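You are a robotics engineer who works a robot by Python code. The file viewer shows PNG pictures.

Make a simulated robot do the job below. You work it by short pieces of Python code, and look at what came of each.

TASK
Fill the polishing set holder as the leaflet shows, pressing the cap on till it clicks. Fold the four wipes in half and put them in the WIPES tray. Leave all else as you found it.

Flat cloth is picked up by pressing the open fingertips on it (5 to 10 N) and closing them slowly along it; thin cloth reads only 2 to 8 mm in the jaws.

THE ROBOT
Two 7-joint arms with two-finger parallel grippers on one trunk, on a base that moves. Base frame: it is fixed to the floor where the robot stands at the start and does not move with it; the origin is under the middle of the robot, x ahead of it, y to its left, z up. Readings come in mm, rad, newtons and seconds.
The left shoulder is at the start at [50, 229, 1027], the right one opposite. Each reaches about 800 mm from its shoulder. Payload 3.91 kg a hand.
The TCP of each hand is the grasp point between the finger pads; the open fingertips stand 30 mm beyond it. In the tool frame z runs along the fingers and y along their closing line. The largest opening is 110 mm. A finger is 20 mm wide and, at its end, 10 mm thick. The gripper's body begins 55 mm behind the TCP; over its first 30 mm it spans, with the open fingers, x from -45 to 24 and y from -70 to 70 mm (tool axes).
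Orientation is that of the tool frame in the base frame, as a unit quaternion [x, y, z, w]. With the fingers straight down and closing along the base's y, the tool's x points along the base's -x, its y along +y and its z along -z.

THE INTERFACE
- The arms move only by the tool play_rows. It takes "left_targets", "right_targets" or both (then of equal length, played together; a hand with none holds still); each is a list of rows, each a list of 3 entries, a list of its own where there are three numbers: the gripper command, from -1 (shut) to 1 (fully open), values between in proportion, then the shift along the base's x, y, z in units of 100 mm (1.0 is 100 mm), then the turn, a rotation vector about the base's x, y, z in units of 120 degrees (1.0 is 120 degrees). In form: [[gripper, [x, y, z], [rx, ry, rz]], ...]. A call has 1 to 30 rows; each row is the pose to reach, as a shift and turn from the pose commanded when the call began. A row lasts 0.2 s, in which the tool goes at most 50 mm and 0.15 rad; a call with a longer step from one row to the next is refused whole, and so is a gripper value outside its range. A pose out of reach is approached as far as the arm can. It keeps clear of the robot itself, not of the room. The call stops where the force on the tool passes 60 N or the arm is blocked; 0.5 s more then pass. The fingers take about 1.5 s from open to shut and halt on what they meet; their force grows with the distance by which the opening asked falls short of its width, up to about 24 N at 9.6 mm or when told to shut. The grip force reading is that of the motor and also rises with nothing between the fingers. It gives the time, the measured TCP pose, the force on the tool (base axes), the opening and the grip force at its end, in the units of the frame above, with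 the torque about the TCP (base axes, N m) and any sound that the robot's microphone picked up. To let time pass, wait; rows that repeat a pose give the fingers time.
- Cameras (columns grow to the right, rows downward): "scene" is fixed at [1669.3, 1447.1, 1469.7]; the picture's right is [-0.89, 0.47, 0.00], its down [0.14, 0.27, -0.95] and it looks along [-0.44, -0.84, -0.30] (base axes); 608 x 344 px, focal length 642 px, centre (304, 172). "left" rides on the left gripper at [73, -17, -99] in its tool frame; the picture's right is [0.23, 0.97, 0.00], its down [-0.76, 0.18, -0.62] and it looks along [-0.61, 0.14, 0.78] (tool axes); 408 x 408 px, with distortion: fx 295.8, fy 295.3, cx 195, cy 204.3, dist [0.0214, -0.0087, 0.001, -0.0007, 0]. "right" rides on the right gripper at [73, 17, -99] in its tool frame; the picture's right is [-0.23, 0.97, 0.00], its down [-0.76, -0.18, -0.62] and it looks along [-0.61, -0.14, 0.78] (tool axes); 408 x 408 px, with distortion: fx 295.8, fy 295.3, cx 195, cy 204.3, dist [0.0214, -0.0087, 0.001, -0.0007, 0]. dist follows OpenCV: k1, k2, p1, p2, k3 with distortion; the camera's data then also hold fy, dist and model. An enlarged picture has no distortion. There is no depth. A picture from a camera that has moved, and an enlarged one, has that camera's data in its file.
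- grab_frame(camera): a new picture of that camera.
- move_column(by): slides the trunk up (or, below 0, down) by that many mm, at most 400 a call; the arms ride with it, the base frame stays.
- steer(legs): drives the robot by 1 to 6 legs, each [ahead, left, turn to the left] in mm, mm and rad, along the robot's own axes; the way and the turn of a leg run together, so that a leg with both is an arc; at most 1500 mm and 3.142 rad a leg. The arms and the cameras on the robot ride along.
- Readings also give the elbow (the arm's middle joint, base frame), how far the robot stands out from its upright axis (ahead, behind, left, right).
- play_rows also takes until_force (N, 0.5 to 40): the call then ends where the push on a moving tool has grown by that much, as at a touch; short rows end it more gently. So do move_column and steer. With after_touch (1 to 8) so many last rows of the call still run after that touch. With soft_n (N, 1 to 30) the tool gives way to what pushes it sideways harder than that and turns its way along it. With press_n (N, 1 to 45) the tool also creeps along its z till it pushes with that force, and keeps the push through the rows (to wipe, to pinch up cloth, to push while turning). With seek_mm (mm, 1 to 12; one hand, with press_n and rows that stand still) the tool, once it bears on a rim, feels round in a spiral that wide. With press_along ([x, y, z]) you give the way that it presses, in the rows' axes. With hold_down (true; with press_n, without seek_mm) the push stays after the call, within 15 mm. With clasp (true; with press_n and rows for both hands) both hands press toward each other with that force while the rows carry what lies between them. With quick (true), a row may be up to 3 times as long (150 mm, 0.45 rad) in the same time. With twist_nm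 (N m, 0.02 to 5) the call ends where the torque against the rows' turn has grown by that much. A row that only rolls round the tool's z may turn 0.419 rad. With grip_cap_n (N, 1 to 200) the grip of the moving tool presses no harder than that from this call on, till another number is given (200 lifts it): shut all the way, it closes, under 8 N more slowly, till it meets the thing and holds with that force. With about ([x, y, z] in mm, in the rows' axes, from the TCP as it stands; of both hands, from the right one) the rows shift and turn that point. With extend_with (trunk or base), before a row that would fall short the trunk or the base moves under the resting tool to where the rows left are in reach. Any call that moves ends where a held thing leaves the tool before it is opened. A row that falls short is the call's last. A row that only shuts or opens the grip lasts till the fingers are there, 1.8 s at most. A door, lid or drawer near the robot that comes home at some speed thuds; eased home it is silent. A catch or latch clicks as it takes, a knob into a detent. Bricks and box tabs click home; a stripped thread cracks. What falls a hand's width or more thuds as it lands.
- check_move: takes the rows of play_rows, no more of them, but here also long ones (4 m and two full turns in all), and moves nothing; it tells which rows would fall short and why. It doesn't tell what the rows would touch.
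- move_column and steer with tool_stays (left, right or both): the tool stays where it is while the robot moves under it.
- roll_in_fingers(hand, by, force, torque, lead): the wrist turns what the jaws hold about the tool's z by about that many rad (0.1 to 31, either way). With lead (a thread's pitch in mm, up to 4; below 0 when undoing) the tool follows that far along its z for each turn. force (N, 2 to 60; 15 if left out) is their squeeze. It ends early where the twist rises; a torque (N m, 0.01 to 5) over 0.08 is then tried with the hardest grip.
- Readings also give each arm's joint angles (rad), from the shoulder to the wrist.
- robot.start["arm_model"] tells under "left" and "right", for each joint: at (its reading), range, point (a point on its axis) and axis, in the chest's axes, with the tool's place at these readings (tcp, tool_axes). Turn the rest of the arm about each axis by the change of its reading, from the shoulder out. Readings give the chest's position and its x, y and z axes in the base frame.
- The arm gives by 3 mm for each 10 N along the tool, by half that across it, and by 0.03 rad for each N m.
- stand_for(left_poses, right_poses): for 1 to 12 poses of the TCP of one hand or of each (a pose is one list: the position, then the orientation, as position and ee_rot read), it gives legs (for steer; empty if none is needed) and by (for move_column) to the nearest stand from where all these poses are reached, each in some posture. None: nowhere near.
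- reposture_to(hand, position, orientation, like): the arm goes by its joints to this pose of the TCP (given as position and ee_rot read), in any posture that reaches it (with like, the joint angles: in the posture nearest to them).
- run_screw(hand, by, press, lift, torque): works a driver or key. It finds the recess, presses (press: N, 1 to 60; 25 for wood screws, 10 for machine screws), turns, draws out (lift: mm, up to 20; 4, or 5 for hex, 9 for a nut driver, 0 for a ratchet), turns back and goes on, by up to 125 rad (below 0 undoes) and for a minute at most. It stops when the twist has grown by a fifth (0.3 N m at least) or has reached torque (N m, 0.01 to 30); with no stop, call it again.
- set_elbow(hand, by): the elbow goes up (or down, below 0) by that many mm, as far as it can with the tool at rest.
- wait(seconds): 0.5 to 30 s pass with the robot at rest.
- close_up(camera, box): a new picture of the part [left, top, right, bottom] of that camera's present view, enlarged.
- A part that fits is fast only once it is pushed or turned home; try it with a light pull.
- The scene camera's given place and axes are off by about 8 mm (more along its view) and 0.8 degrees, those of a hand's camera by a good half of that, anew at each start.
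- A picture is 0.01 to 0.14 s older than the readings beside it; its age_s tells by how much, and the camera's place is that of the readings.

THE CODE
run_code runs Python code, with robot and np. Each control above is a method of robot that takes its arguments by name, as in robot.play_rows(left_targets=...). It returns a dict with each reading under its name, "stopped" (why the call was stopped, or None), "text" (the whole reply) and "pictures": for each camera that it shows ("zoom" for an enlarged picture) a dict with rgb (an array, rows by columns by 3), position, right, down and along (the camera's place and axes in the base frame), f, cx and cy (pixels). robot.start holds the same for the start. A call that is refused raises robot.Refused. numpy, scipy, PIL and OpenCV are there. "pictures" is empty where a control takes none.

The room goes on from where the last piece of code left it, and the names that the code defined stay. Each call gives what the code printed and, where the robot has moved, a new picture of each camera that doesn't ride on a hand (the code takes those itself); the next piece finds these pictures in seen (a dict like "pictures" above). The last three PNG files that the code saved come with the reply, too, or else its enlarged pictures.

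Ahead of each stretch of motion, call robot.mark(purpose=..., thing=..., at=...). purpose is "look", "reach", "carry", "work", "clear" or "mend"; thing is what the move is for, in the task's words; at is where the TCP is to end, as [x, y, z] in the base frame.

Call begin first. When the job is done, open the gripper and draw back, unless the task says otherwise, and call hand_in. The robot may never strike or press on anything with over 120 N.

Request:
begin()

```text
The code runs in /workdir/runs/start0.
time_s: 0.0
left_position: [312.4, 160.5, 1062.8]
left_ee_rot: [0.002, 1.0, -0.004, -0.001]
left_force: [0.0, 0.0, 0.0]
left_torque: [0.0, 0.0, 0.0]
left_gripper_width: 110.0
left_grip_force: 0.0
left_joint angles: [2.435, 0.796, -1.749, 2.04, -0.833, 1.696, -1.904]
left_elbow: [203.0, 437.0, 1200.0]
right_position: [386.0, -156.5, 1077.9]
right_ee_rot: [-0.001, 1.0, 0.004, 0.003]
right_force: [0.0, 0.0, 0.0]
right_torque: [0.0, 0.0, 0.0]
right_gripper_width: 110.0
right_grip_force: 0.1
right_joint angles: [2.395, 0.672, -1.829, 1.763, -0.902, 1.714, -2.084]
right_elbow: [227.1, -407.2, 1209.9]
trunk travel left (down, up): [-247.0, 256.0]
robot x, y, heading: [1.0, -0.7, -0.003]
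stands out: [430.0, 300.0, 500.0, 470.0]
chest position: [0.1, -0.1, 1026.4]
chest axes: [[1.0, 0.0, 0.0], [0.0, 1.0, 0.0], [0.0, 0.0, 1.0]]
at 0 s; pictures: scene
```

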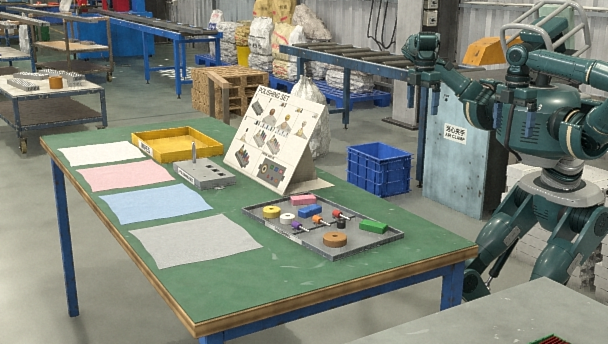

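```python
from PIL import Image
import cv2, json
def save(p,name):
    Image.fromarray(np.asarray(p['rgb']).astype('uint8')).save(name)
print(robot.start.keys())
for k,v in robot.start.items():
    if k not in('pictures',): print(k, v)
r=robot.close_up(camera='scene',box=[215,75,335,205]); save(r['pictures']['zoom'],'a.png'); print({k:(v if k!='rgb' else v.shape) for k,v in r['pictures']['zoom'].items()})
r=robot.close_up(camera='scene',box=[235,180,410,270]); save(r['pictures']['zoom'],'b.png')
r=robot.close_up(camera='scene',box=[120,115,250,200]); save(r['pictures']['zoom'],'c.png')
```

```text
dict_keys(['stopped', 'text', 'time_s', 'left_position', 'left_ee_rot', 'left_force', 'left_torque', 'left_gripper_width', 'left_grip_force', 'left_joint angles', 'left_elbow', 'right_position', 'right_ee_rot', 'right_force', 'right_torque', 'right_gripper_width', 'right_grip_force', 'right_joint angles', 'right_elbow', 'trunk travel left (down, up)', 'robot x, y, heading', 'stands out', 'chest position', 'chest axes', 'pictures', 'arm_model'])
stopped None
text time_s: 0.0
left_position: [312.4, 160.5, 1062.8]
left_ee_rot: [0.002, 1.0, -0.004, -0.001]
left_force: [0.0, 0.0, 0.0]
left_torque: [0.0, 0.0, 0.0]
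left_gripper_width: 110.0
left_grip_force: 0.0
left_joint angles: [2.435, 0.796, -1.749, 2.04, -0.833, 1.696, -1.904]
left_elbow: [203.0, 437.0, 1200.0]
right_position: [386.0, -156.5, 1077.9]
right_ee_rot: [-0.001, 1.0, 0.004, 0.003]
right_force: [0.0, 0.0, 0.0]
right_torque: [0.0, 0.0, 0.0]
right_gripper_width: 110.0
right_grip_force: 0.1
right_joint angles: [2.395, 0.672, -1.829, 1.763, -0.902, 1.714, -2.084]
right_elbow: [227.1, -407.2, 1209.9]
trunk travel left (down, up): [-247.0, 256.0]
robot x, y, heading: [1.0, -0.7, -0.003]
stands out: [430.0, 300.0, 500.0, 470.0]
chest position: [0.1, -0.1, 1026.4]
chest axes: [[1.0, 0.0, 0.0], [0.0, 1.0, 0.0], [0.0, 0.0, 1.0]]
time_s 0.0
left_position [312.4, 160.5, 1062.8]
left_ee_rot [0.002, 1.0, -0.004, -0.001]
left_force [0.0, 0.0, 0.0]
left_torque [0.0, 0.0, 0.0]
left_gripper_width 110.0
left_grip_force 0.0
left_joint angles [2.435, 0.796, -1.749, 2.04, -0.833, 1.696, -1.904]
left_elbow [203.0, 437.0, 1200.0]
right_position [386.0, -156.5, 1077.9]
right_ee_rot [-0.001, 1.0, 0.004, 0.003]
right_force [0.0, 0.0, 0.0]
right_torque [0.0, 0.0, 0.0]
right_gripper_width 110.0
right_grip_force 0.1
right_joint angles [2.395, 0.672, -1.829, 1.763, -0.902, 1.714, -2.084]
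right_elbow [227.1, -407.2, 1209.9]
trunk travel left (down, up) [-247.0, 256.0]
robot x, y, heading [1.0, -0.7, -0.003]
stands out [430.0, 300.0, 500.0, 470.0]
chest position [0.1, -0.1, 1026.4]
chest axes [[1.0, 0.0, 0.0], [0.0, 1.0, 0.0], [0.0, 0.0, 1.0]]
arm_model {'left': {'at': [2.43404, 0.79622, -1.74899, 2.04081, -0.83182, 1.69733, -1.90363], 'range': [[-1.15192, 2.96706], [-0.40143, 2.56563], [-2.56563, 2.56563], [0.03491, 2.51327], [-2.86234, 2.86234], [-2.00713, 2.00713], [-3.00197, 3.00197]], 'point': [[50.0, 164.6, 0.0], [50.0, 229.0, 0.0], [92.3, 295.5, 49.4], [202.8, 436.8, 173.2], [247.1, 353.3, 199.2], [312.8, 162.1, 226.4], [312.7, 161.6, 171.4]], 'axis': [[0.0, -1.0, 0.0], [-0.76, 0.0, 0.6499], [-0.4546, -0.7147, -0.5316], [0.6656, 0.124, -0.736], [-0.3219, 0.9374, -0.1331], [0.946, 0.3242, -0.005], [0.0024, 0.0083, 1.0]], 'slides': [False, False, False, False, False, False, False], 'tcp': [312.3, 160.5, 36.4], 'tool_axes': [[-1.0, 0.0027, 0.0024], [0.0026, 1.0, -0.0083], [-0.0024, -0.0083, -1.0]]}, 'right': {'at': [2.39407, 0.67282, -1.82928, 1.76331, -0.90199, 1.71444, -2.0848], 'range': [[-1.15192, 2.96706], [-0.40143, 2.56563], [-2.56563, 2.56563], [0.03491, 2.51327], [-2.86234, 2.86234], [-2.00713, 2.00713], [-3.00197, 3.00197]], 'point': [[50.0, -164.6, 0.0], [50.0, -229.0, 0.0], [99.4, -287.0, 53.3], [226.8, -407.1, 183.2], [286.0, -333.7, 210.2], [384.8, -158.0, 241.4], [385.1, -157.5, 186.4]], 'axis': [[0.0, -1.0, 0.0], [0.7333, 0.0, -0.6799], [0.5317, -0.6232, 0.5735], [-0.6007, 0.1999, 0.7741], [0.4843, 0.8614, 0.1533], [-0.8716, 0.4903, -0.0019], [0.0066, 0.008, -0.9999]], 'slides': [False, False, False, False, False, False, False], 'tcp': [386.0, -156.5, 51.4], 'tool_axes': [[-1.0, -0.0015, -0.0066], [-0.0016, 1.0, 0.008], [0.0066, 0.008,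 -0.9999]]}}
{'position': array([1669.3, 1447.1, 1469.7]), 'right': array([-0.885 ,  0.4657,  0.    ]), 'down': array([ 0.1396,  0.2654, -0.954 ]), 'along': array([-0.4442, -0.8442, -0.2999]), 'f': 1698.6, 'cx': 380.7, 'cy': 256.7, 'age_s': 0.107, 'rgb': (344, 608, 3)}
at 0 s; pictures: a.png, b.png, c.png
```

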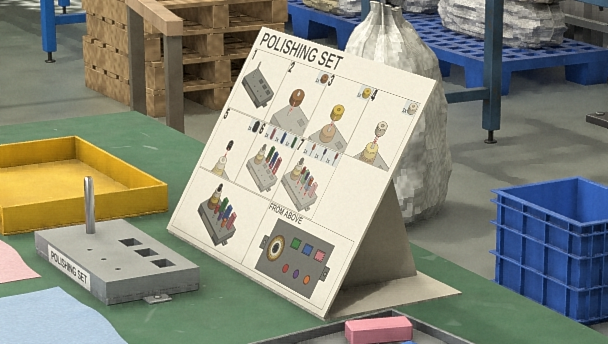

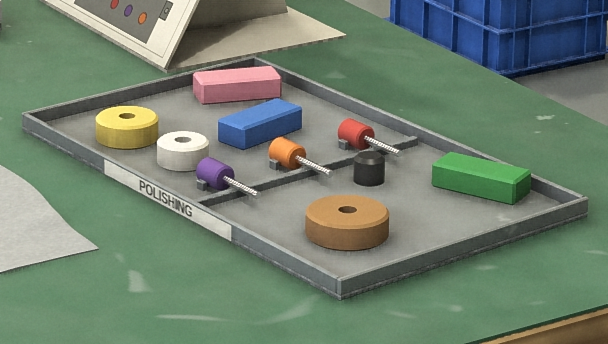

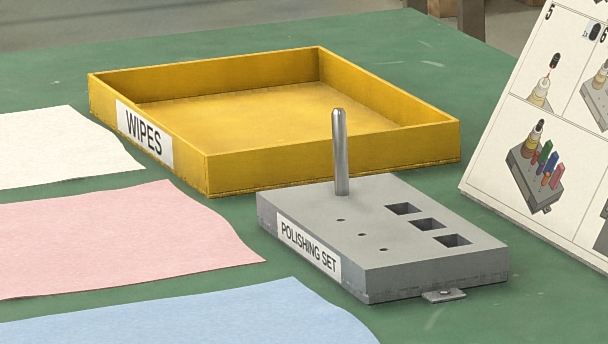

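```python
def zoom(cam,box,name,scale=1):
    r=robot.close_up(camera=cam,box=box); p=r['pictures']['zoom']
    im=Image.fromarray(np.asarray(p['rgb']).astype('uint8'))
    if scale!=1: im=im.resize((int(im.width*scale),int(im.height*scale)),Image.LANCZOS)
    im.save(name); return p
z1=zoom('scene',[235,88,325,140],'a.png',2)
z2=zoom('scene',[225,115,315,167],'b.png',2)
z3=zoom('scene',[220,143,310,195],'c.png',2)
```

```text
at 0 s; pictures: a.png, b.png, c.png
```

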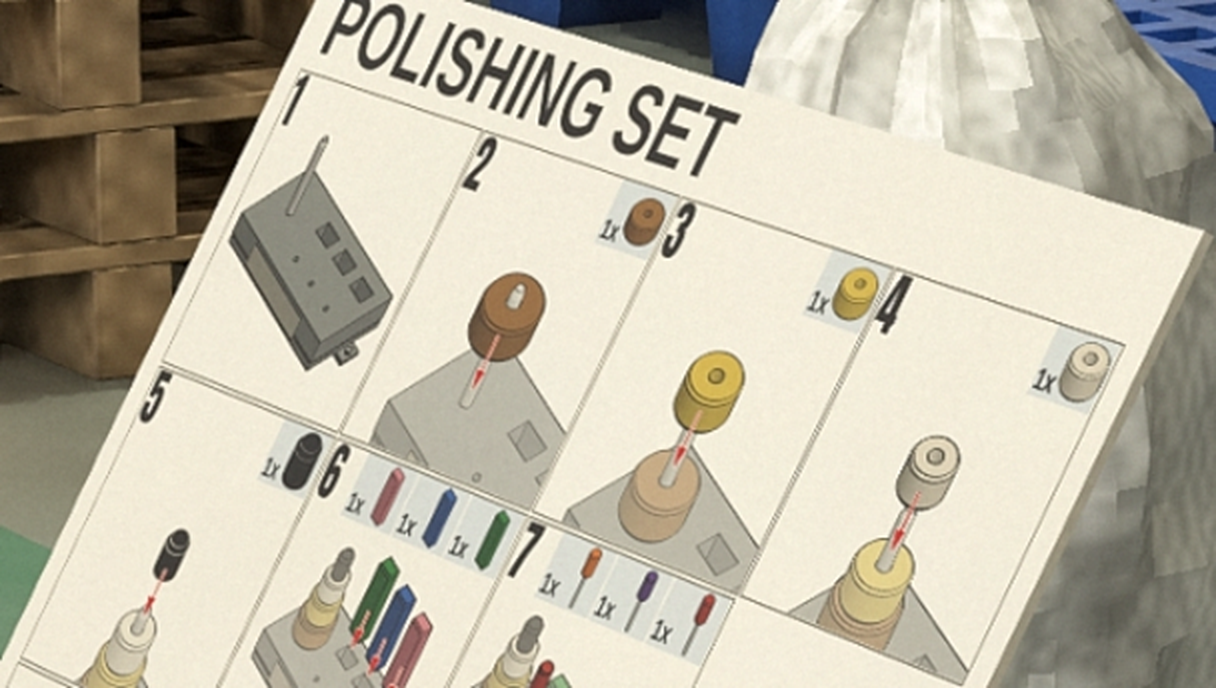

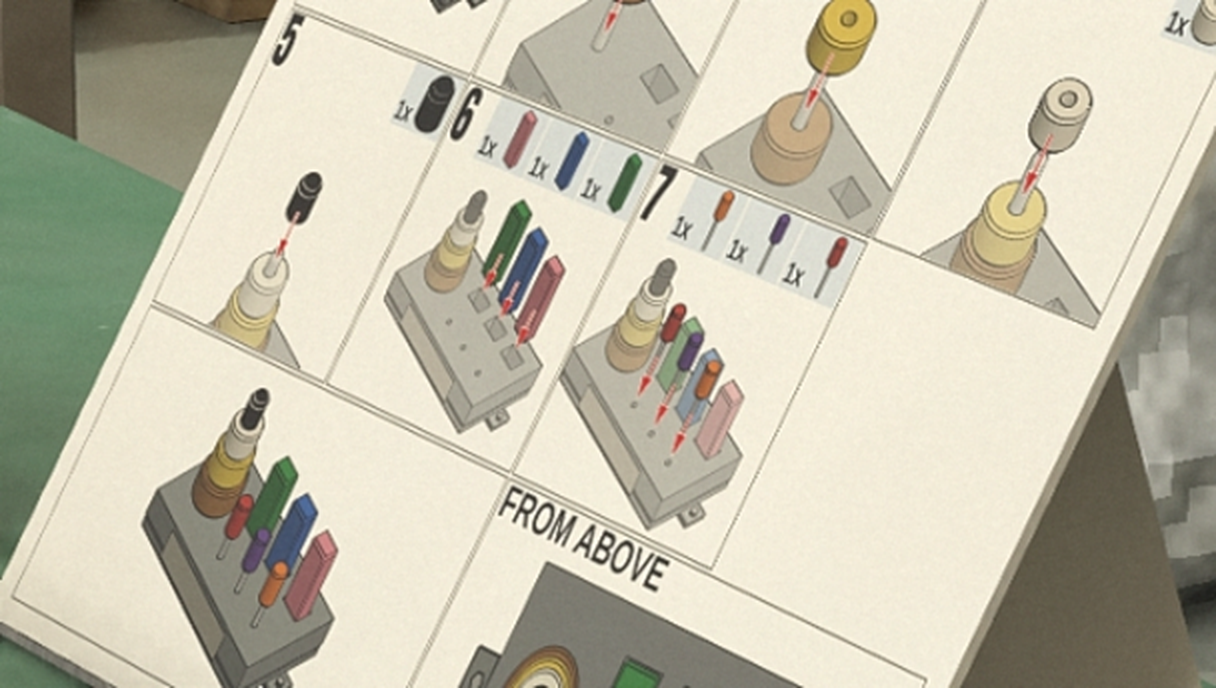

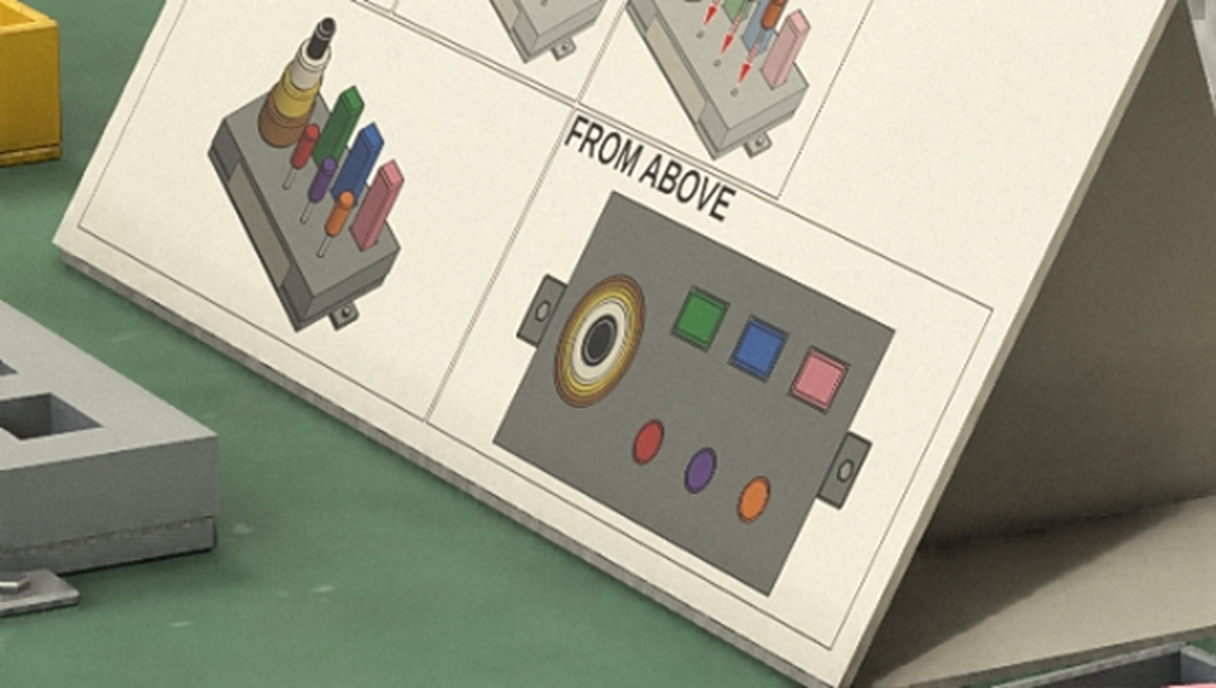

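```python
def grab(cam,name=None,scale=2):
    r=robot.grab_frame(camera=cam); p=r['pictures'][cam]
    if name:
        im=Image.fromarray(np.asarray(p['rgb']).astype('uint8'))
        if scale!=1: im=im.resize((int(im.width*scale),int(im.height*scale)),Image.LANCZOS)
        im.save(name)
    return p
pl=grab('left','a.png'); pr=grab('right','b.png'); ps=grab('scene','c.png',2.5)
print({k:v for k,v in pl.items() if k!='rgb'})
print({k:v for k,v in ps.items() if k!='rgb'})
```

```text
{'position': array([ 238.4,  144.1, 1161.9]), 'right': array([-0.2252,  0.9743, -0.0083]), 'down': array([0.7639, 0.1818, 0.6193]), 'along': array([ 0.6049,  0.1332, -0.7852]), 'f': 295.8, 'cx': 195.0, 'cy': 204.3, 'fy': 295.3, 'dist': array([ 0.0214, -0.0087,  0.001 , -0.0007,  0.    ]), 'model': 'radial', 'age_s': 0.034}
{'position': array([1669.3, 1447.1, 1469.7]), 'right': array([-0.885 ,  0.4657,  0.    ]), 'down': array([ 0.1396,  0.2654, -0.954 ]), 'along': array([-0.4442, -0.8442, -0.2999]), 'f': 641.9, 'cx': 304.0, 'cy': 172.0, 'age_s': 0.107}
at 0 s; pictures: a.png, b.png, c.png
```

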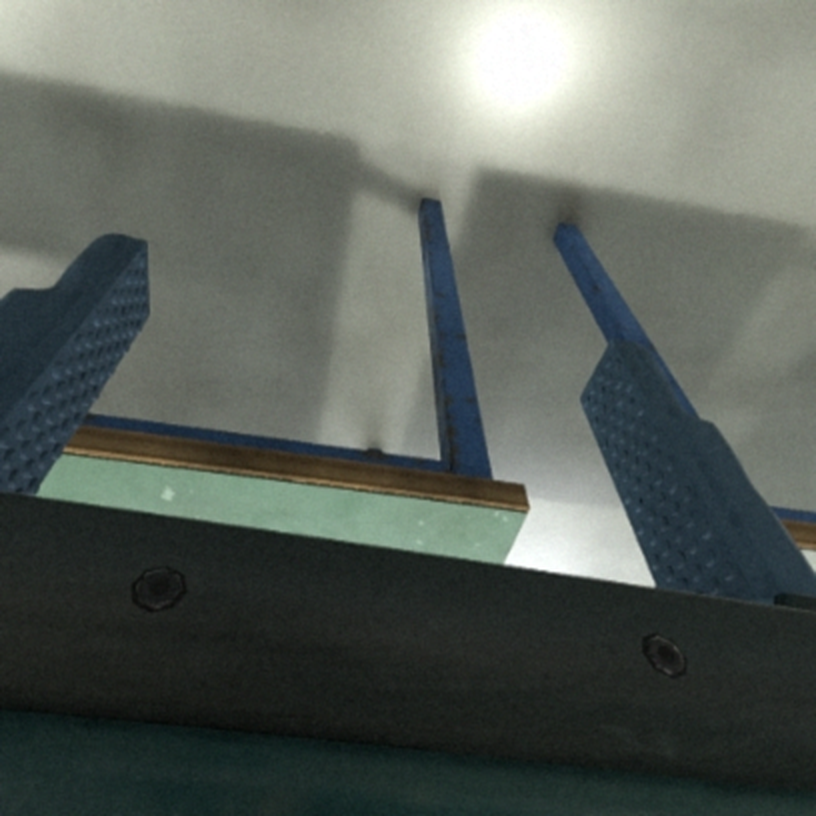

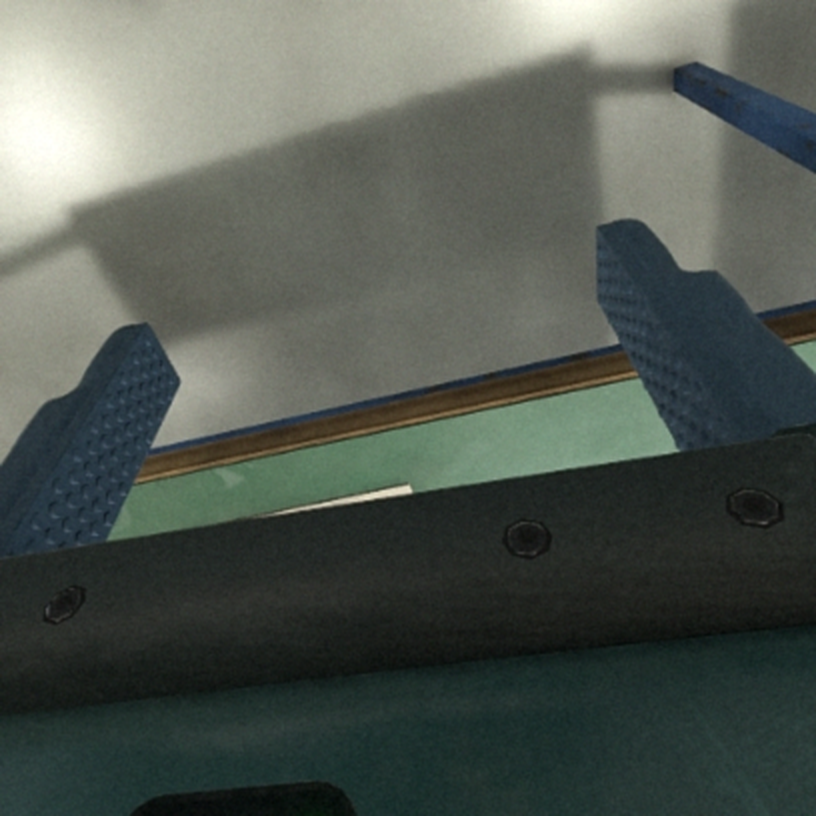

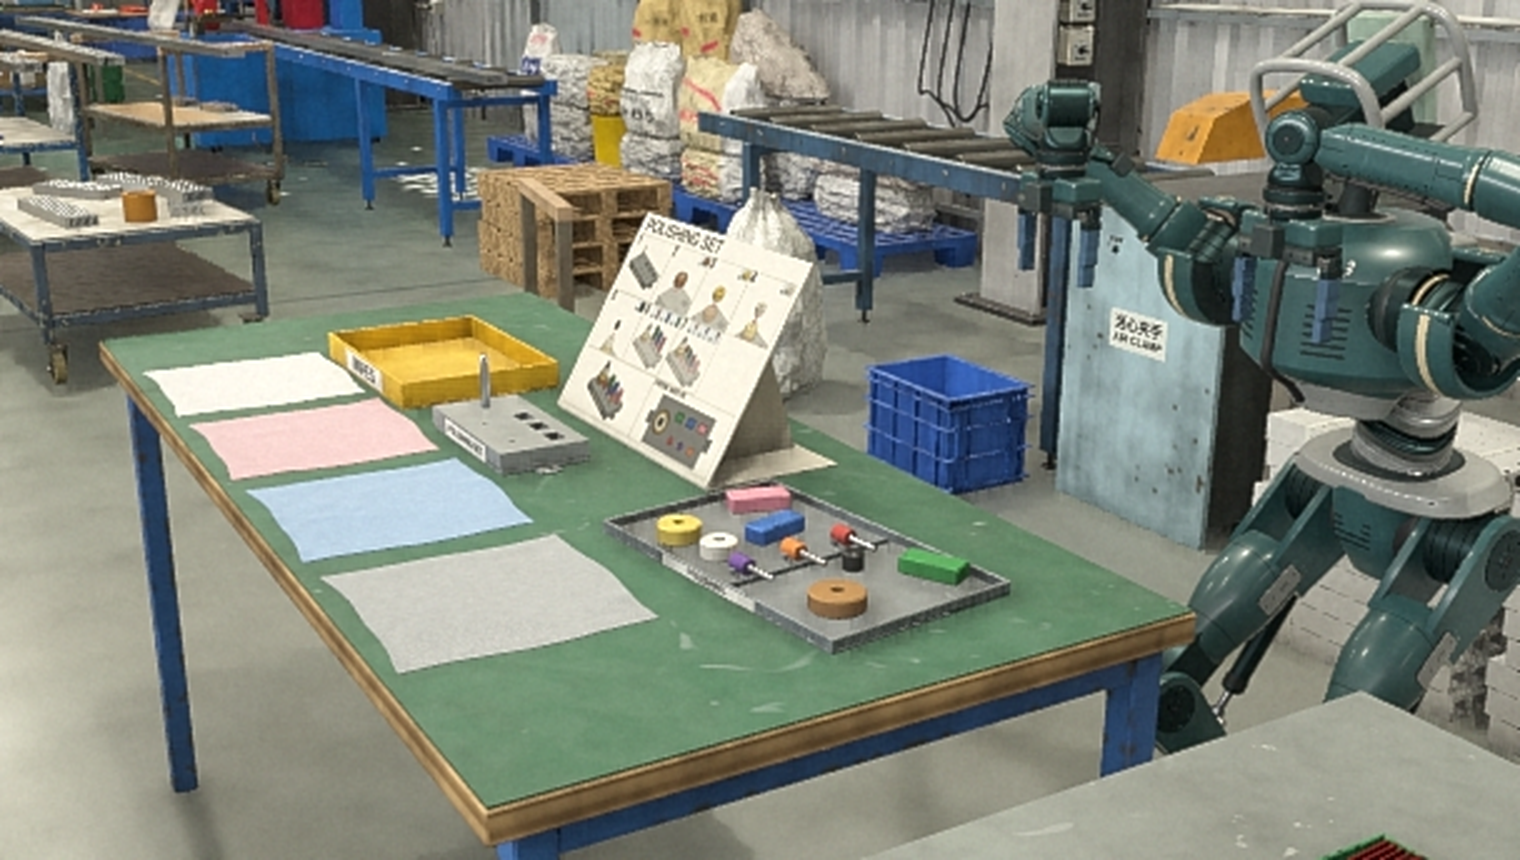

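```python
def ray(p,u,v):
    fx=p['f']; fy=p.get('fy',fx)
    if 'dist' in p and p['dist'] is not None:
        K=np.array([[fx,0,p['cx']],[0,fy,p['cy']],[0,0,1.]])
        x,y=cv2.undistortPoints(np.array([[[u,v]]],float),K,np.asarray(p['dist'],float))[0,0]
    else:
        x=(u-p['cx'])/fx; y=(v-p['cy'])/fy
    d=np.asarray(p['right'])*x+np.asarray(p['down'])*y+np.asarray(p['along'])
    return np.asarray(p['position'],float), d/np.linalg.norm(d)
def onz(p,u,v,z):
    o,d=ray(p,u,v); return o+d*(z-o[2])/d[2]
def tri(*obs):
    A=np.zeros((3,3)); b=np.zeros(3); rs=[ray(*o) for o in obs]
    for o,d in rs:
        M=np.eye(3)-np.outer(d,d); A+=M; b+=M@o
    X=np.linalg.solve(A,b)
    return X,[float(np.linalg.norm(np.cross(X-o,d))) for o,d in rs]
def proj(p,X):
    X=np.atleast_2d(np.asarray(X,float))-np.asarray(p['position'])
    c=np.stack([X@np.asarray(p['right']),X@np.asarray(p['down']),X@np.asarray(p['along'])],1)
    fx=p['f']; fy=p.get('fy',fx)
    x=c[:,0]/c[:,2]; y=c[:,1]/c[:,2]
    if 'dist' in p and p['dist'] is not None:
        k1,k2,p1,p2,k3=p['dist']; r2=x*x+y*y; k=1+k1*r2+k2*r2*r2+k3*r2**3
        x,y=x*k+2*p1*x*y+p2*(r2+2*x*x), y*k+p1*(r2+2*y*y)+2*p2*x*y
    return np.stack([x*fx+p['cx'],y*fy+p['cy']],1)
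np.set_printoptions(precision=1,suppress=True,linewidth=160)
X,e=tri((pl,527/2,512/2),(ps,1195/2.5,615/2.5)); print(X,e)
zt=X[2]
for n,(u,v) in dict(c1=(1195,615),c2=(490,808),c3=(100,341),c4=(530,293),
  holderA=(500,474),holderB=(590,461),leafL=(558,408),leafR=(708,489),leafBack=(836,463),
  trayA=(835,652),trayB=(1010,594),trayC=(605,530),wipesA=(403,408),wipesB=(558,385),wipesC=(331,358),
  g1=(322,577),g2=(555,535),g3=(657,617),g4=(398,673),b1=(247,490),b2=(457,459),b3=(533,521),b4=(302,562),
  p1=(190,425),p2=(380,399),p3=(440,449),p4=(232,480),w1=(143,372),w2=(320,351),w3=(368,393),w4=(178,416)).items():
    print(n,onz(ps,u/2.5,v/2.5,zt))
print('leg',onz(ps,185/2.5,790/2.5,0))
print('legs left cam',onz(pl,430/2,203/2,0),onz(pl,565/2,230/2,0),onz(pr,685/2,78/2,0))
print('other table', onz(ps,1365/2.5,692/2.5,zt),onz(ps,870/2.5,858/2.5,zt))
```

```text
[595.  344.6 810.9] [2.089989204452231, 2.0899892044524147]
c1 [595.6 342.3 810.9]
c2 [1339.8  367.   810.9]
c3 [ 1434.7 -1354.9   810.9]
c4 [  676.3 -1368.5   810.9]
holderA [1069.2 -396.4  810.9]
holderB [ 949.6 -391.6  810.9]
leafL [ 900.5 -635.   810.9]
leafR [ 862.2 -223.7  810.9]
leafBack [ 672.9 -236.8  810.9]
trayA [958.  248.5 810.9]
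trayB [728.  212.8 810.9]
trayC [1027.6 -152.8  810.9]
wipesA [1096.8 -738.3  810.9]
wipesB [ 857.2 -748.4  810.9]
wipesC [ 1121.2 -1065.7   810.9]
g1 [1346.3 -163.8  810.9]
g2 [1083.8 -164.5  810.9]
g3 [1074.5   95.8  810.9]
g4 [1338.    99.3  810.9]
b1 [1362.9 -483.1  810.9]
b2 [1098.9 -479.3  810.9]
b3 [1090.3 -218.6  810.9]
b4 [1355.6 -216.2  810.9]
p1 [1380.2 -794.9  810.9]
p2 [1113.8 -799.   810.9]
p3 [1106.  -530.1  810.9]
p4 [1372.2 -529.9  810.9]
w1 [ 1398.8 -1116.6   810.9]
w2 [ 1126.4 -1118.4   810.9]
w3 [1121.1 -838.4  810.9]
w4 [1388.1 -847.2  810.9]
leg [ 1395.4 -1274.1     0. ]
legs left cam [614.6 301.8   0. ] [605.4 580.4   0. ] [628.4 329.1   0. ]
other table [577.6 543.  810.9] [1113.5  565.9  810.9]
at 0 s; pictures: none, as the robot has not moved
```

```python
for n,(u,v) in dict(crateFL=(868,455),crateFront=(950,492),crateR=(1025,478),machineL=(1058,493),machineF=(1203,548),
   sack=(790,398),palletL=(480,275),trolleyWheel=(60,382),trolleyR=(262,322),trolley2=(272,203),conv_leg=(863,320),conv_leg2=(1050,468),col=(960,303),col2=(1030,325),
   blue_leg=(447,245),blue_leg2=(368,207),bluepallet=(880,272),bricks=(1280,640),bricks2=(1500,750)).items():
    print(n,onz(ps,u/2.5,v/2.5,0))
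z=zoom('scene',[150,40,350,153],'a.png',2)
z=zoom('scene',[330,90,608,247],'b.png',2)
z=zoom('scene',[408,180,608,344],'c.png',2)
```

```text
crateFL [ -672.7 -2329.      0. ]
crateFront [ -703.1 -1951.8     0. ]
crateR [ -953.7 -1950.9     0. ]
machineL [ -958.  -1808.6     0. ]
machineF [-1024.4 -1317.7    -0. ]
sack [ -756.1 -2952.4     0. ]
palletL [ -476.1 -5281.1     0. ]
trolleyWheel [ 1331.7 -4268.2     0. ]
trolleyR [  553.4 -4829.5     0. ]
trolley2 [  -66.5 -7670.9     0. ]
conv_leg [-1530.6 -3770.4     0. ]
conv_leg2 [-1068.9 -1988.      0. ]
col [-2034.7 -3839.4     0. ]
col2 [-2057.8 -3400.      0. ]
blue_leg [ -556.9 -6025.4     0. ]
blue_leg2 [ -503.8 -7290.8     0. ]
bluepallet [-2070.6 -4514.6     0. ]
bricks [-796.8 -831.7    0. ]
bricks2 [-802.9 -281.7    0. ]
at 0 s; pictures: a.png, b.png, c.png
```

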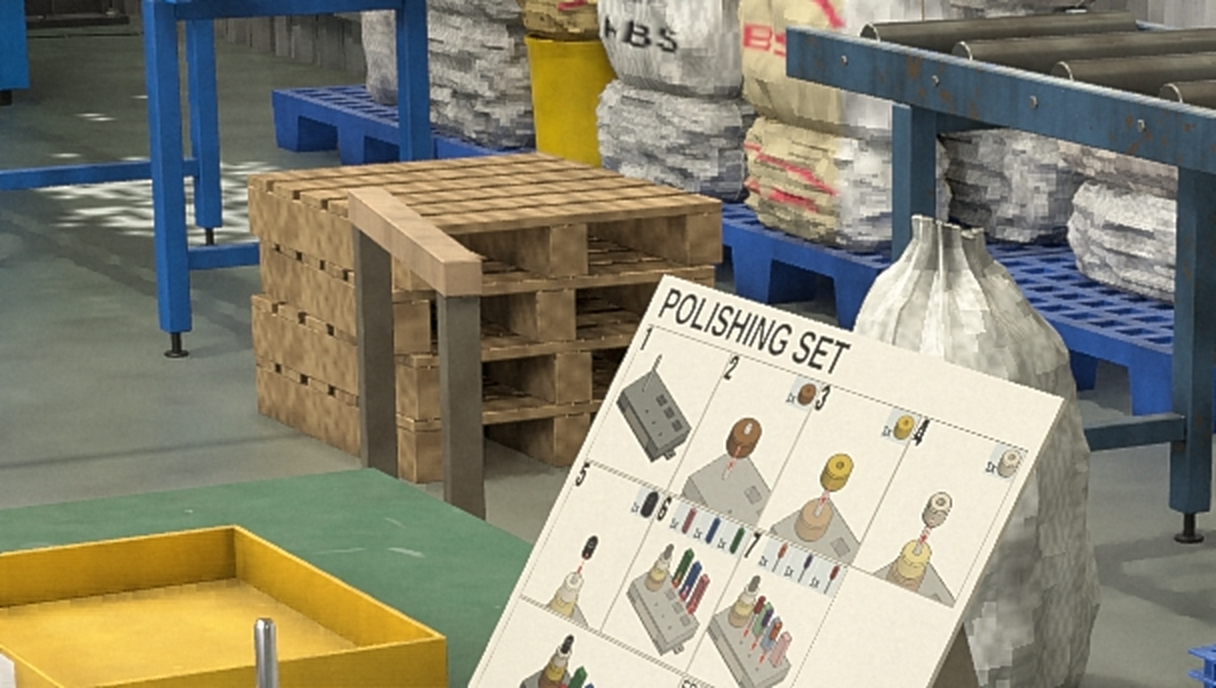

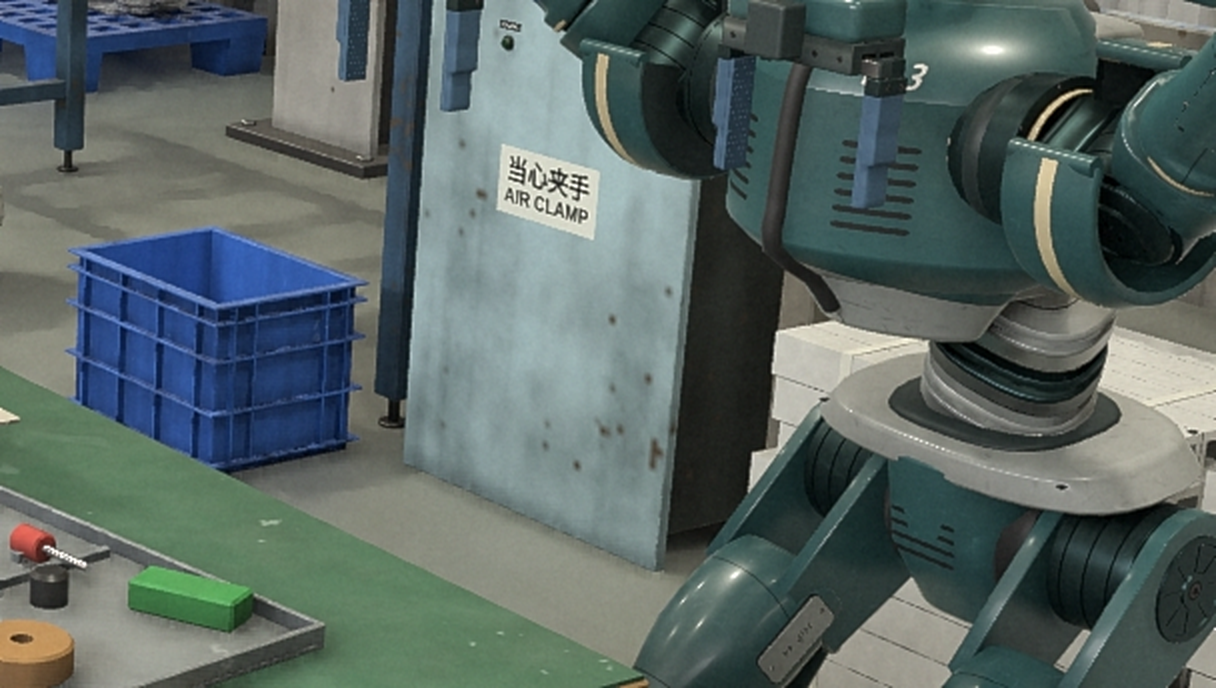

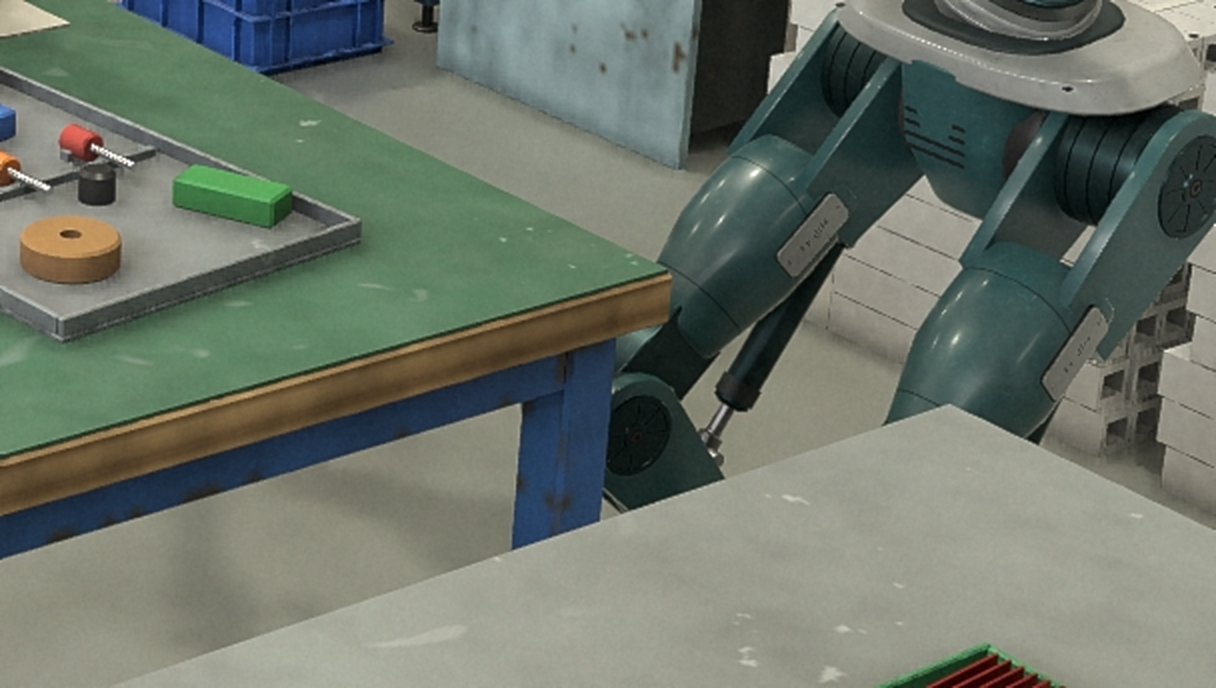

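```python
z=zoom('scene',[175,65,275,122],'a.png',2)
zz=zoom('scene',[150,40,350,153],'tmp.png',2)
for h in (950,900,850,800,750,700,650,600,550):
    a=onz(zz,461/2,258/2,h); b=onz(zz,368/2,192/2,h); c=onz(zz,440/2,262/2,h); d=onz(zz,482/2,256/2,h)
    print(h,a,b,round(np.linalg.norm(a-b)),round(np.linalg.norm(c-d)))
z=zoom('scene',[0,100,200,344],'b.png',2)
print(robot.stand_for(left_poses=[[1250,-600,850,1,0,0,0]],right_poses=[[900,100,850,1,0,0,0]])['text'])
```

```text
950 [  559.6 -1477.5   950. ] [  505.4 -1844.7   950. ] 371 42
900 [  452.9 -1758.9   900. ] [  393.4 -2161.4   900. ] 407 46
850 [  346.1 -2040.2   850. ] [  281.4 -2478.1   850. ] 443 50
800 [  239.4 -2321.6   800. ] [  169.4 -2794.8   800. ] 478 54
750 [  132.6 -2603.    750. ] [   57.5 -3111.5   750. ] 514 58
700 [   25.9 -2884.4   700. ] [  -54.5 -3428.2   700. ] 550 62
650 [  -80.9 -3165.7   650. ] [ -166.5 -3744.9   650. ] 585 66
600 [ -187.7 -3447.1   600. ] [ -278.5 -4061.6   600. ] 621 70
550 [ -294.4 -3728.5   550. ] [ -390.5 -4378.3   550. ] 657 74
legs: None
by: None
at 0 s; pictures: scene, a.png, tmp.png, b.png
```

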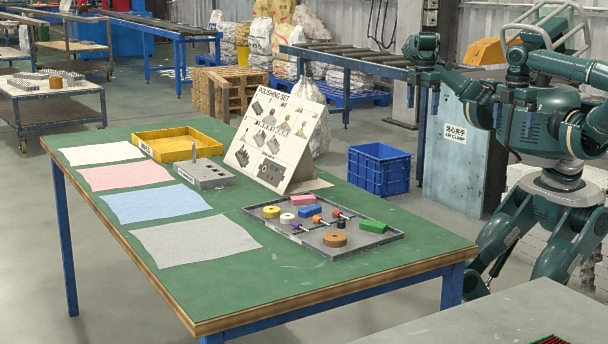

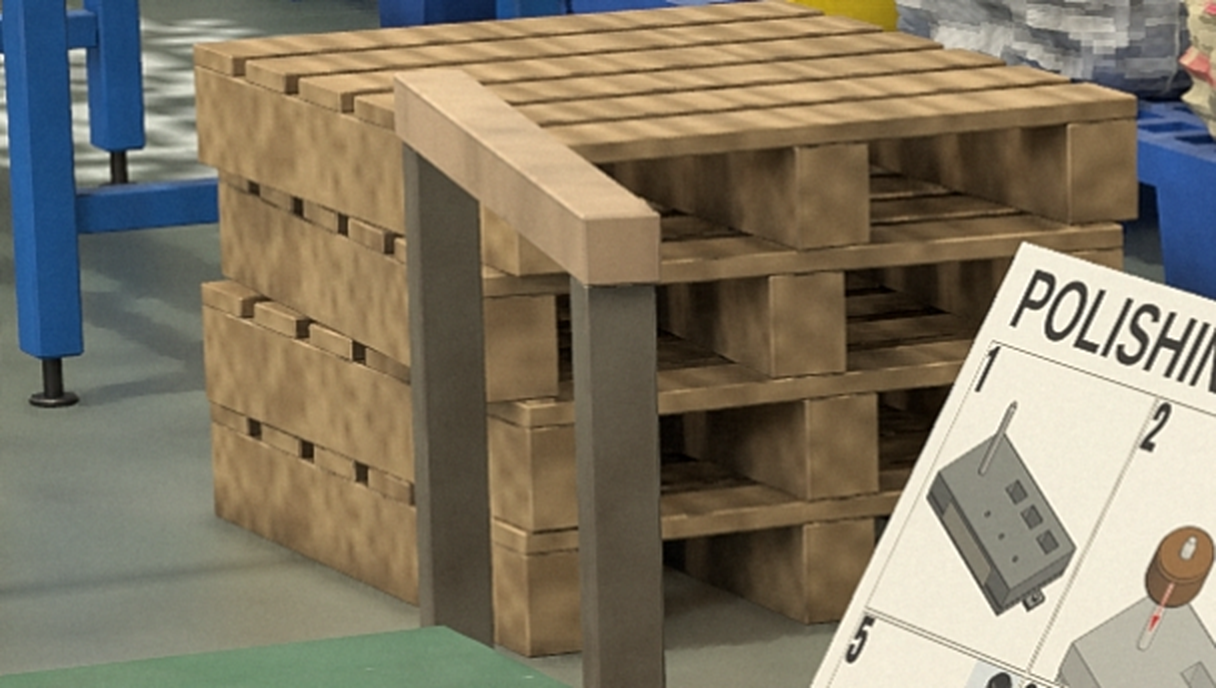

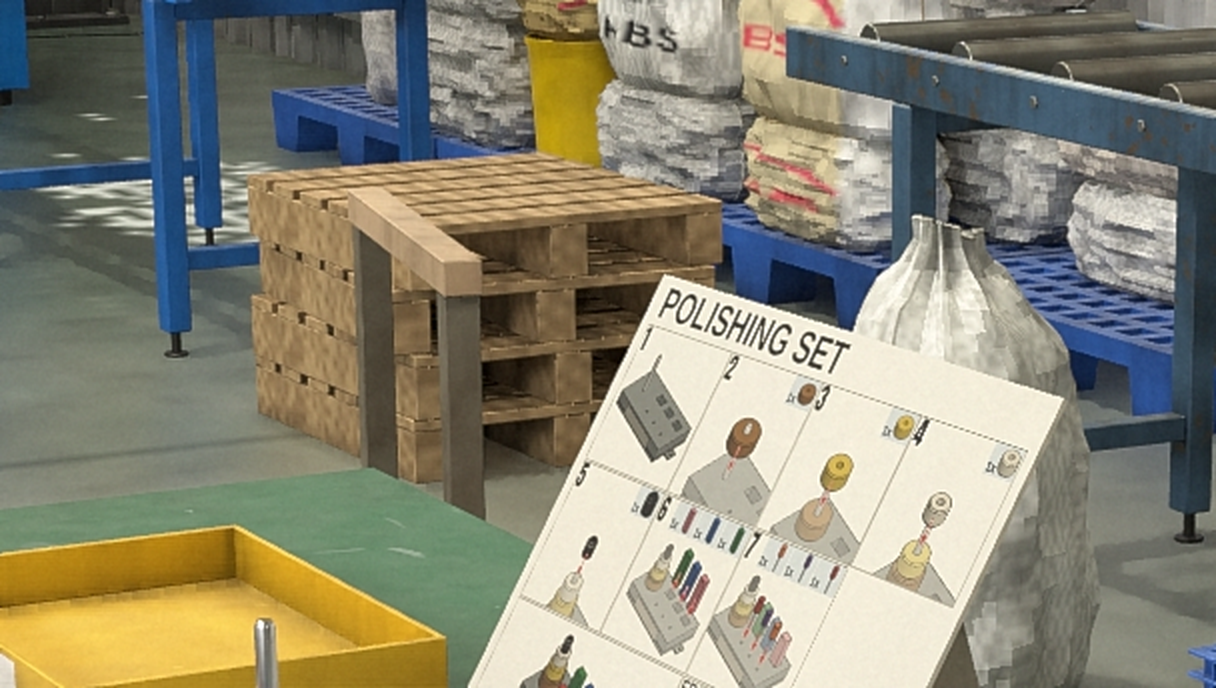

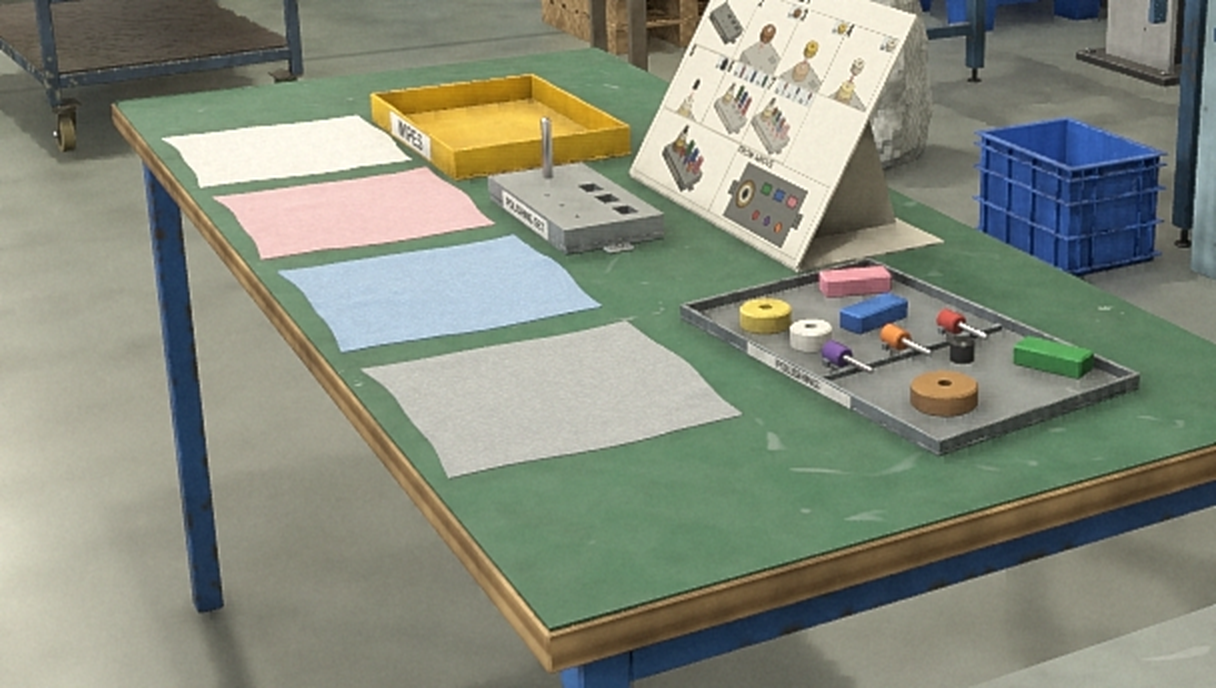

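```python
import time
S={}
def upd(r,show=True):
    for k,v in r.items():
        if k not in('pictures','text'): S[k]=v
    if show:
        print('t',r.get('time_s'),'stopped',r.get('stopped'),'base',r.get('robot x, y, heading'))
        for h in('left','right'):
            if h+'_position' in r: print(' ',h,r[h+'_position'],r[h+'_ee_rot'],'F',r[h+'_force'],'w',r[h+'_gripper_width'],'gf',r[h+'_grip_force'])
    return r
upd(robot.start,False)
def leg_to(cur,goal):
    x,y,h=cur; X,Y,H=goal; th=H-h
    c,s=np.cos(h),np.sin(h); d=np.array([c*(X-x)+s*(Y-y),-s*(X-x)+c*(Y-y)])
    if abs(th)<1e-4: return [float(d[0]),float(d[1]),0.]
    V=np.array([[np.sin(th),-(1-np.cos(th))],[1-np.cos(th),np.sin(th)]])/th
    a=np.linalg.solve(V,d); return [float(a[0]),float(a[1]),float(th)]
def legs_via(pts):
    cur=S['robot x, y, heading']; out=[]
    for p in pts: out.append(leg_to(cur,p)); cur=p
    return out
L=legs_via([(-60,-450,-np.pi/2),(-60,-900,-np.pi/2)]); print(L)
robot.mark(purpose='reach',thing='the working side of the table',at=[100,-1212,1063])
r=upd(robot.steer(legs=L)); print(r['text'])
pl=grab('left','a.png'); pr=grab('right','b.png')
```

```text
[[305.44586128197824, -400.166901756834, -1.5677963267948967], [450.0, -2.7554552980815446e-14, 0.0]]
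t 6.6 stopped None base [-49.8, -898.5, -1.559]
  left [111.7, -1206.3, 1063.0] [0.704, 0.71, -0.002, -0.004] F [-0.1, 0.2, -0.1] w 110.0 gf 0.0
  right [-204.4, -1283.7, 1078.2] [0.702, 0.712, 0.0, 0.005] F [0.3, -0.3, -0.3] w 110.0 gf 0.1
time_s: 6.6
left_position: [111.7, -1206.3, 1063.0]
left_ee_rot: [0.704, 0.71, -0.002, -0.004]
left_force: [-0.1, 0.2, -0.1]
left_torque: [-0.02, 0.0, 0.0]
left_gripper_width: 110.0
left_grip_force: 0.0
left_joint angles: [2.435, 0.796, -1.749, 2.04, -0.831, 1.698, -1.904]
left_elbow: [387.0, -1093.9, 1200.0]
right_position: [-204.4, -1283.7, 1078.2]
right_ee_rot: [0.702, 0.712, 0.0, 0.005]
right_force: [0.3, -0.3, -0.3]
right_torque: [0.04, 0.04, 0.01]
right_gripper_width: 110.0
right_grip_force: 0.1
right_joint angles: [2.395, 0.672, -1.829, 1.763, -0.902, 1.714, -2.086]
right_elbow: [-457.0, -1127.9, 1210.0]
trunk travel left (down, up): [-247.0, 256.0]
robot x, y, heading: [-49.8, -898.5, -1.559]
stands out: [430.0, 300.0, 500.0, 470.0]
chest position: [-52.7, -895.9, 1026.8]
chest axes: [[0.012, -0.9999, 0.0004], [0.9999, 0.012, 0.0], [0.0, 0.0004, 1.0]]
cut short: leg 1
at 7 s; pictures: scene, a.png, b.png
```

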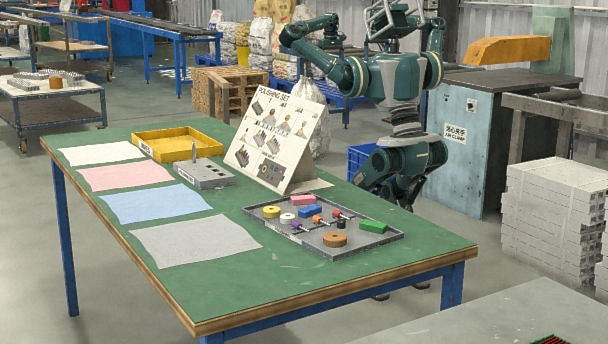

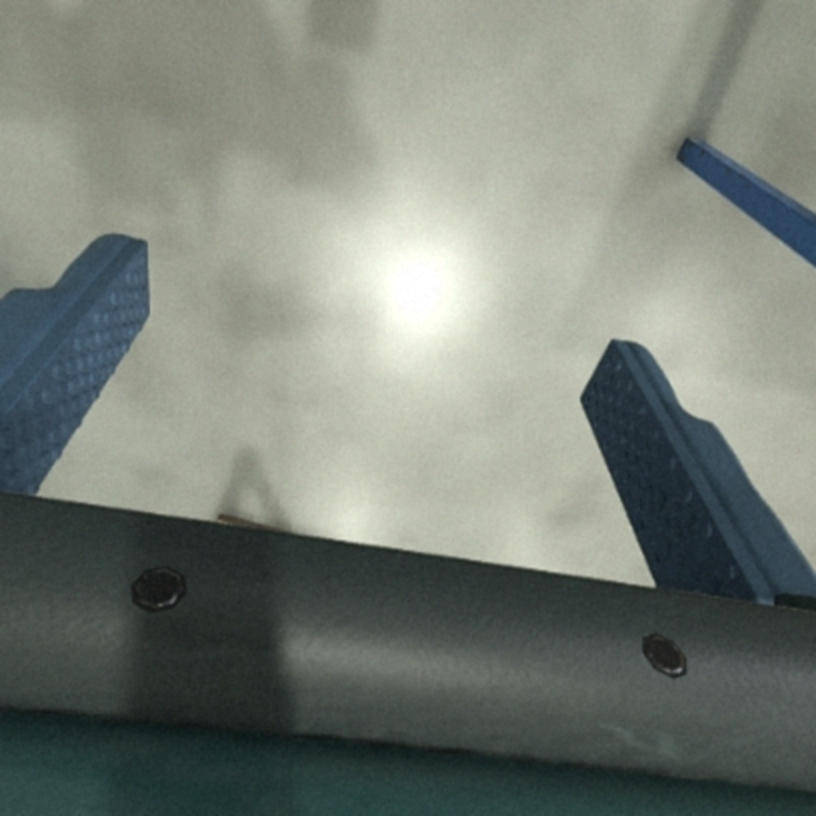

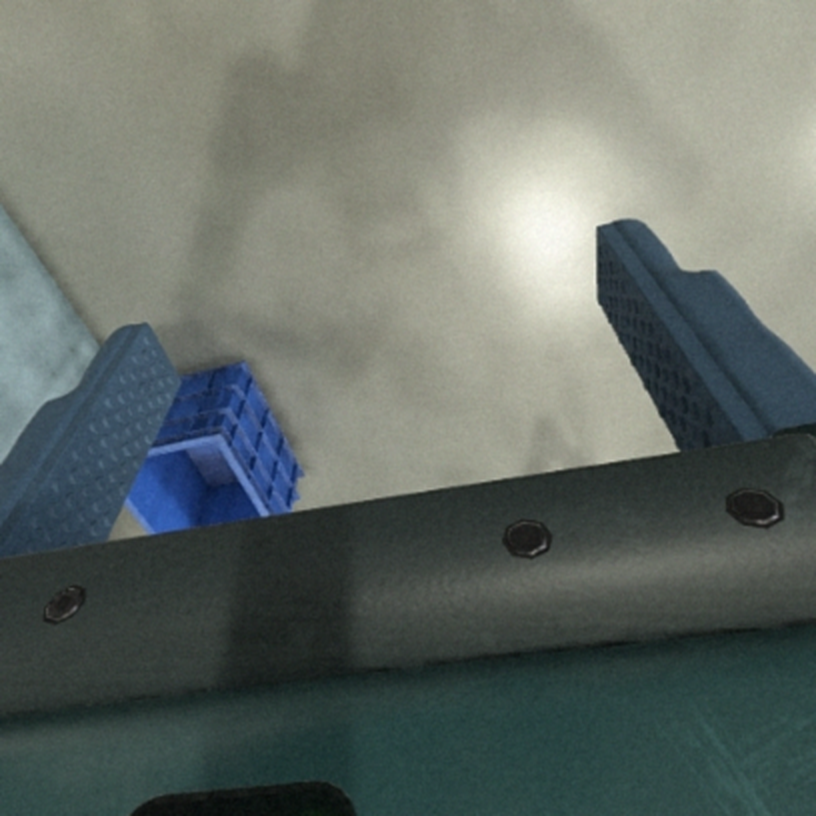

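```python
print(onz(pl,220/2,516/2,0),onz(pl,290/2,533/2,0),'leg',onz(pl,690/2,147/2,0))
for u,v in[(350,538),(500,560),(650,583),(790,600)]: print(onz(pl,u/2,v/2,0))
print('crate',onz(pr,246/2,365/2,0),onz(pr,303/2,475/2,0))
z=zoom('left',[80,210,180,280],'a.png',2)
```

```text
[  -85.3 -2538.8     0. ] [  123.6 -2564.9     0. ] leg [  691.8 -1297.2     0. ]
[  303.  -2543.6     0. ]
[  778.4 -2531.6     0. ]
[ 1285.5 -2521.8     0. ]
[ 1771.3 -2489.1     0. ]
crate [ -689.6 -1931.      0. ] [ -669.7 -2319.1     0. ]
at 7 s; pictures: a.png
```

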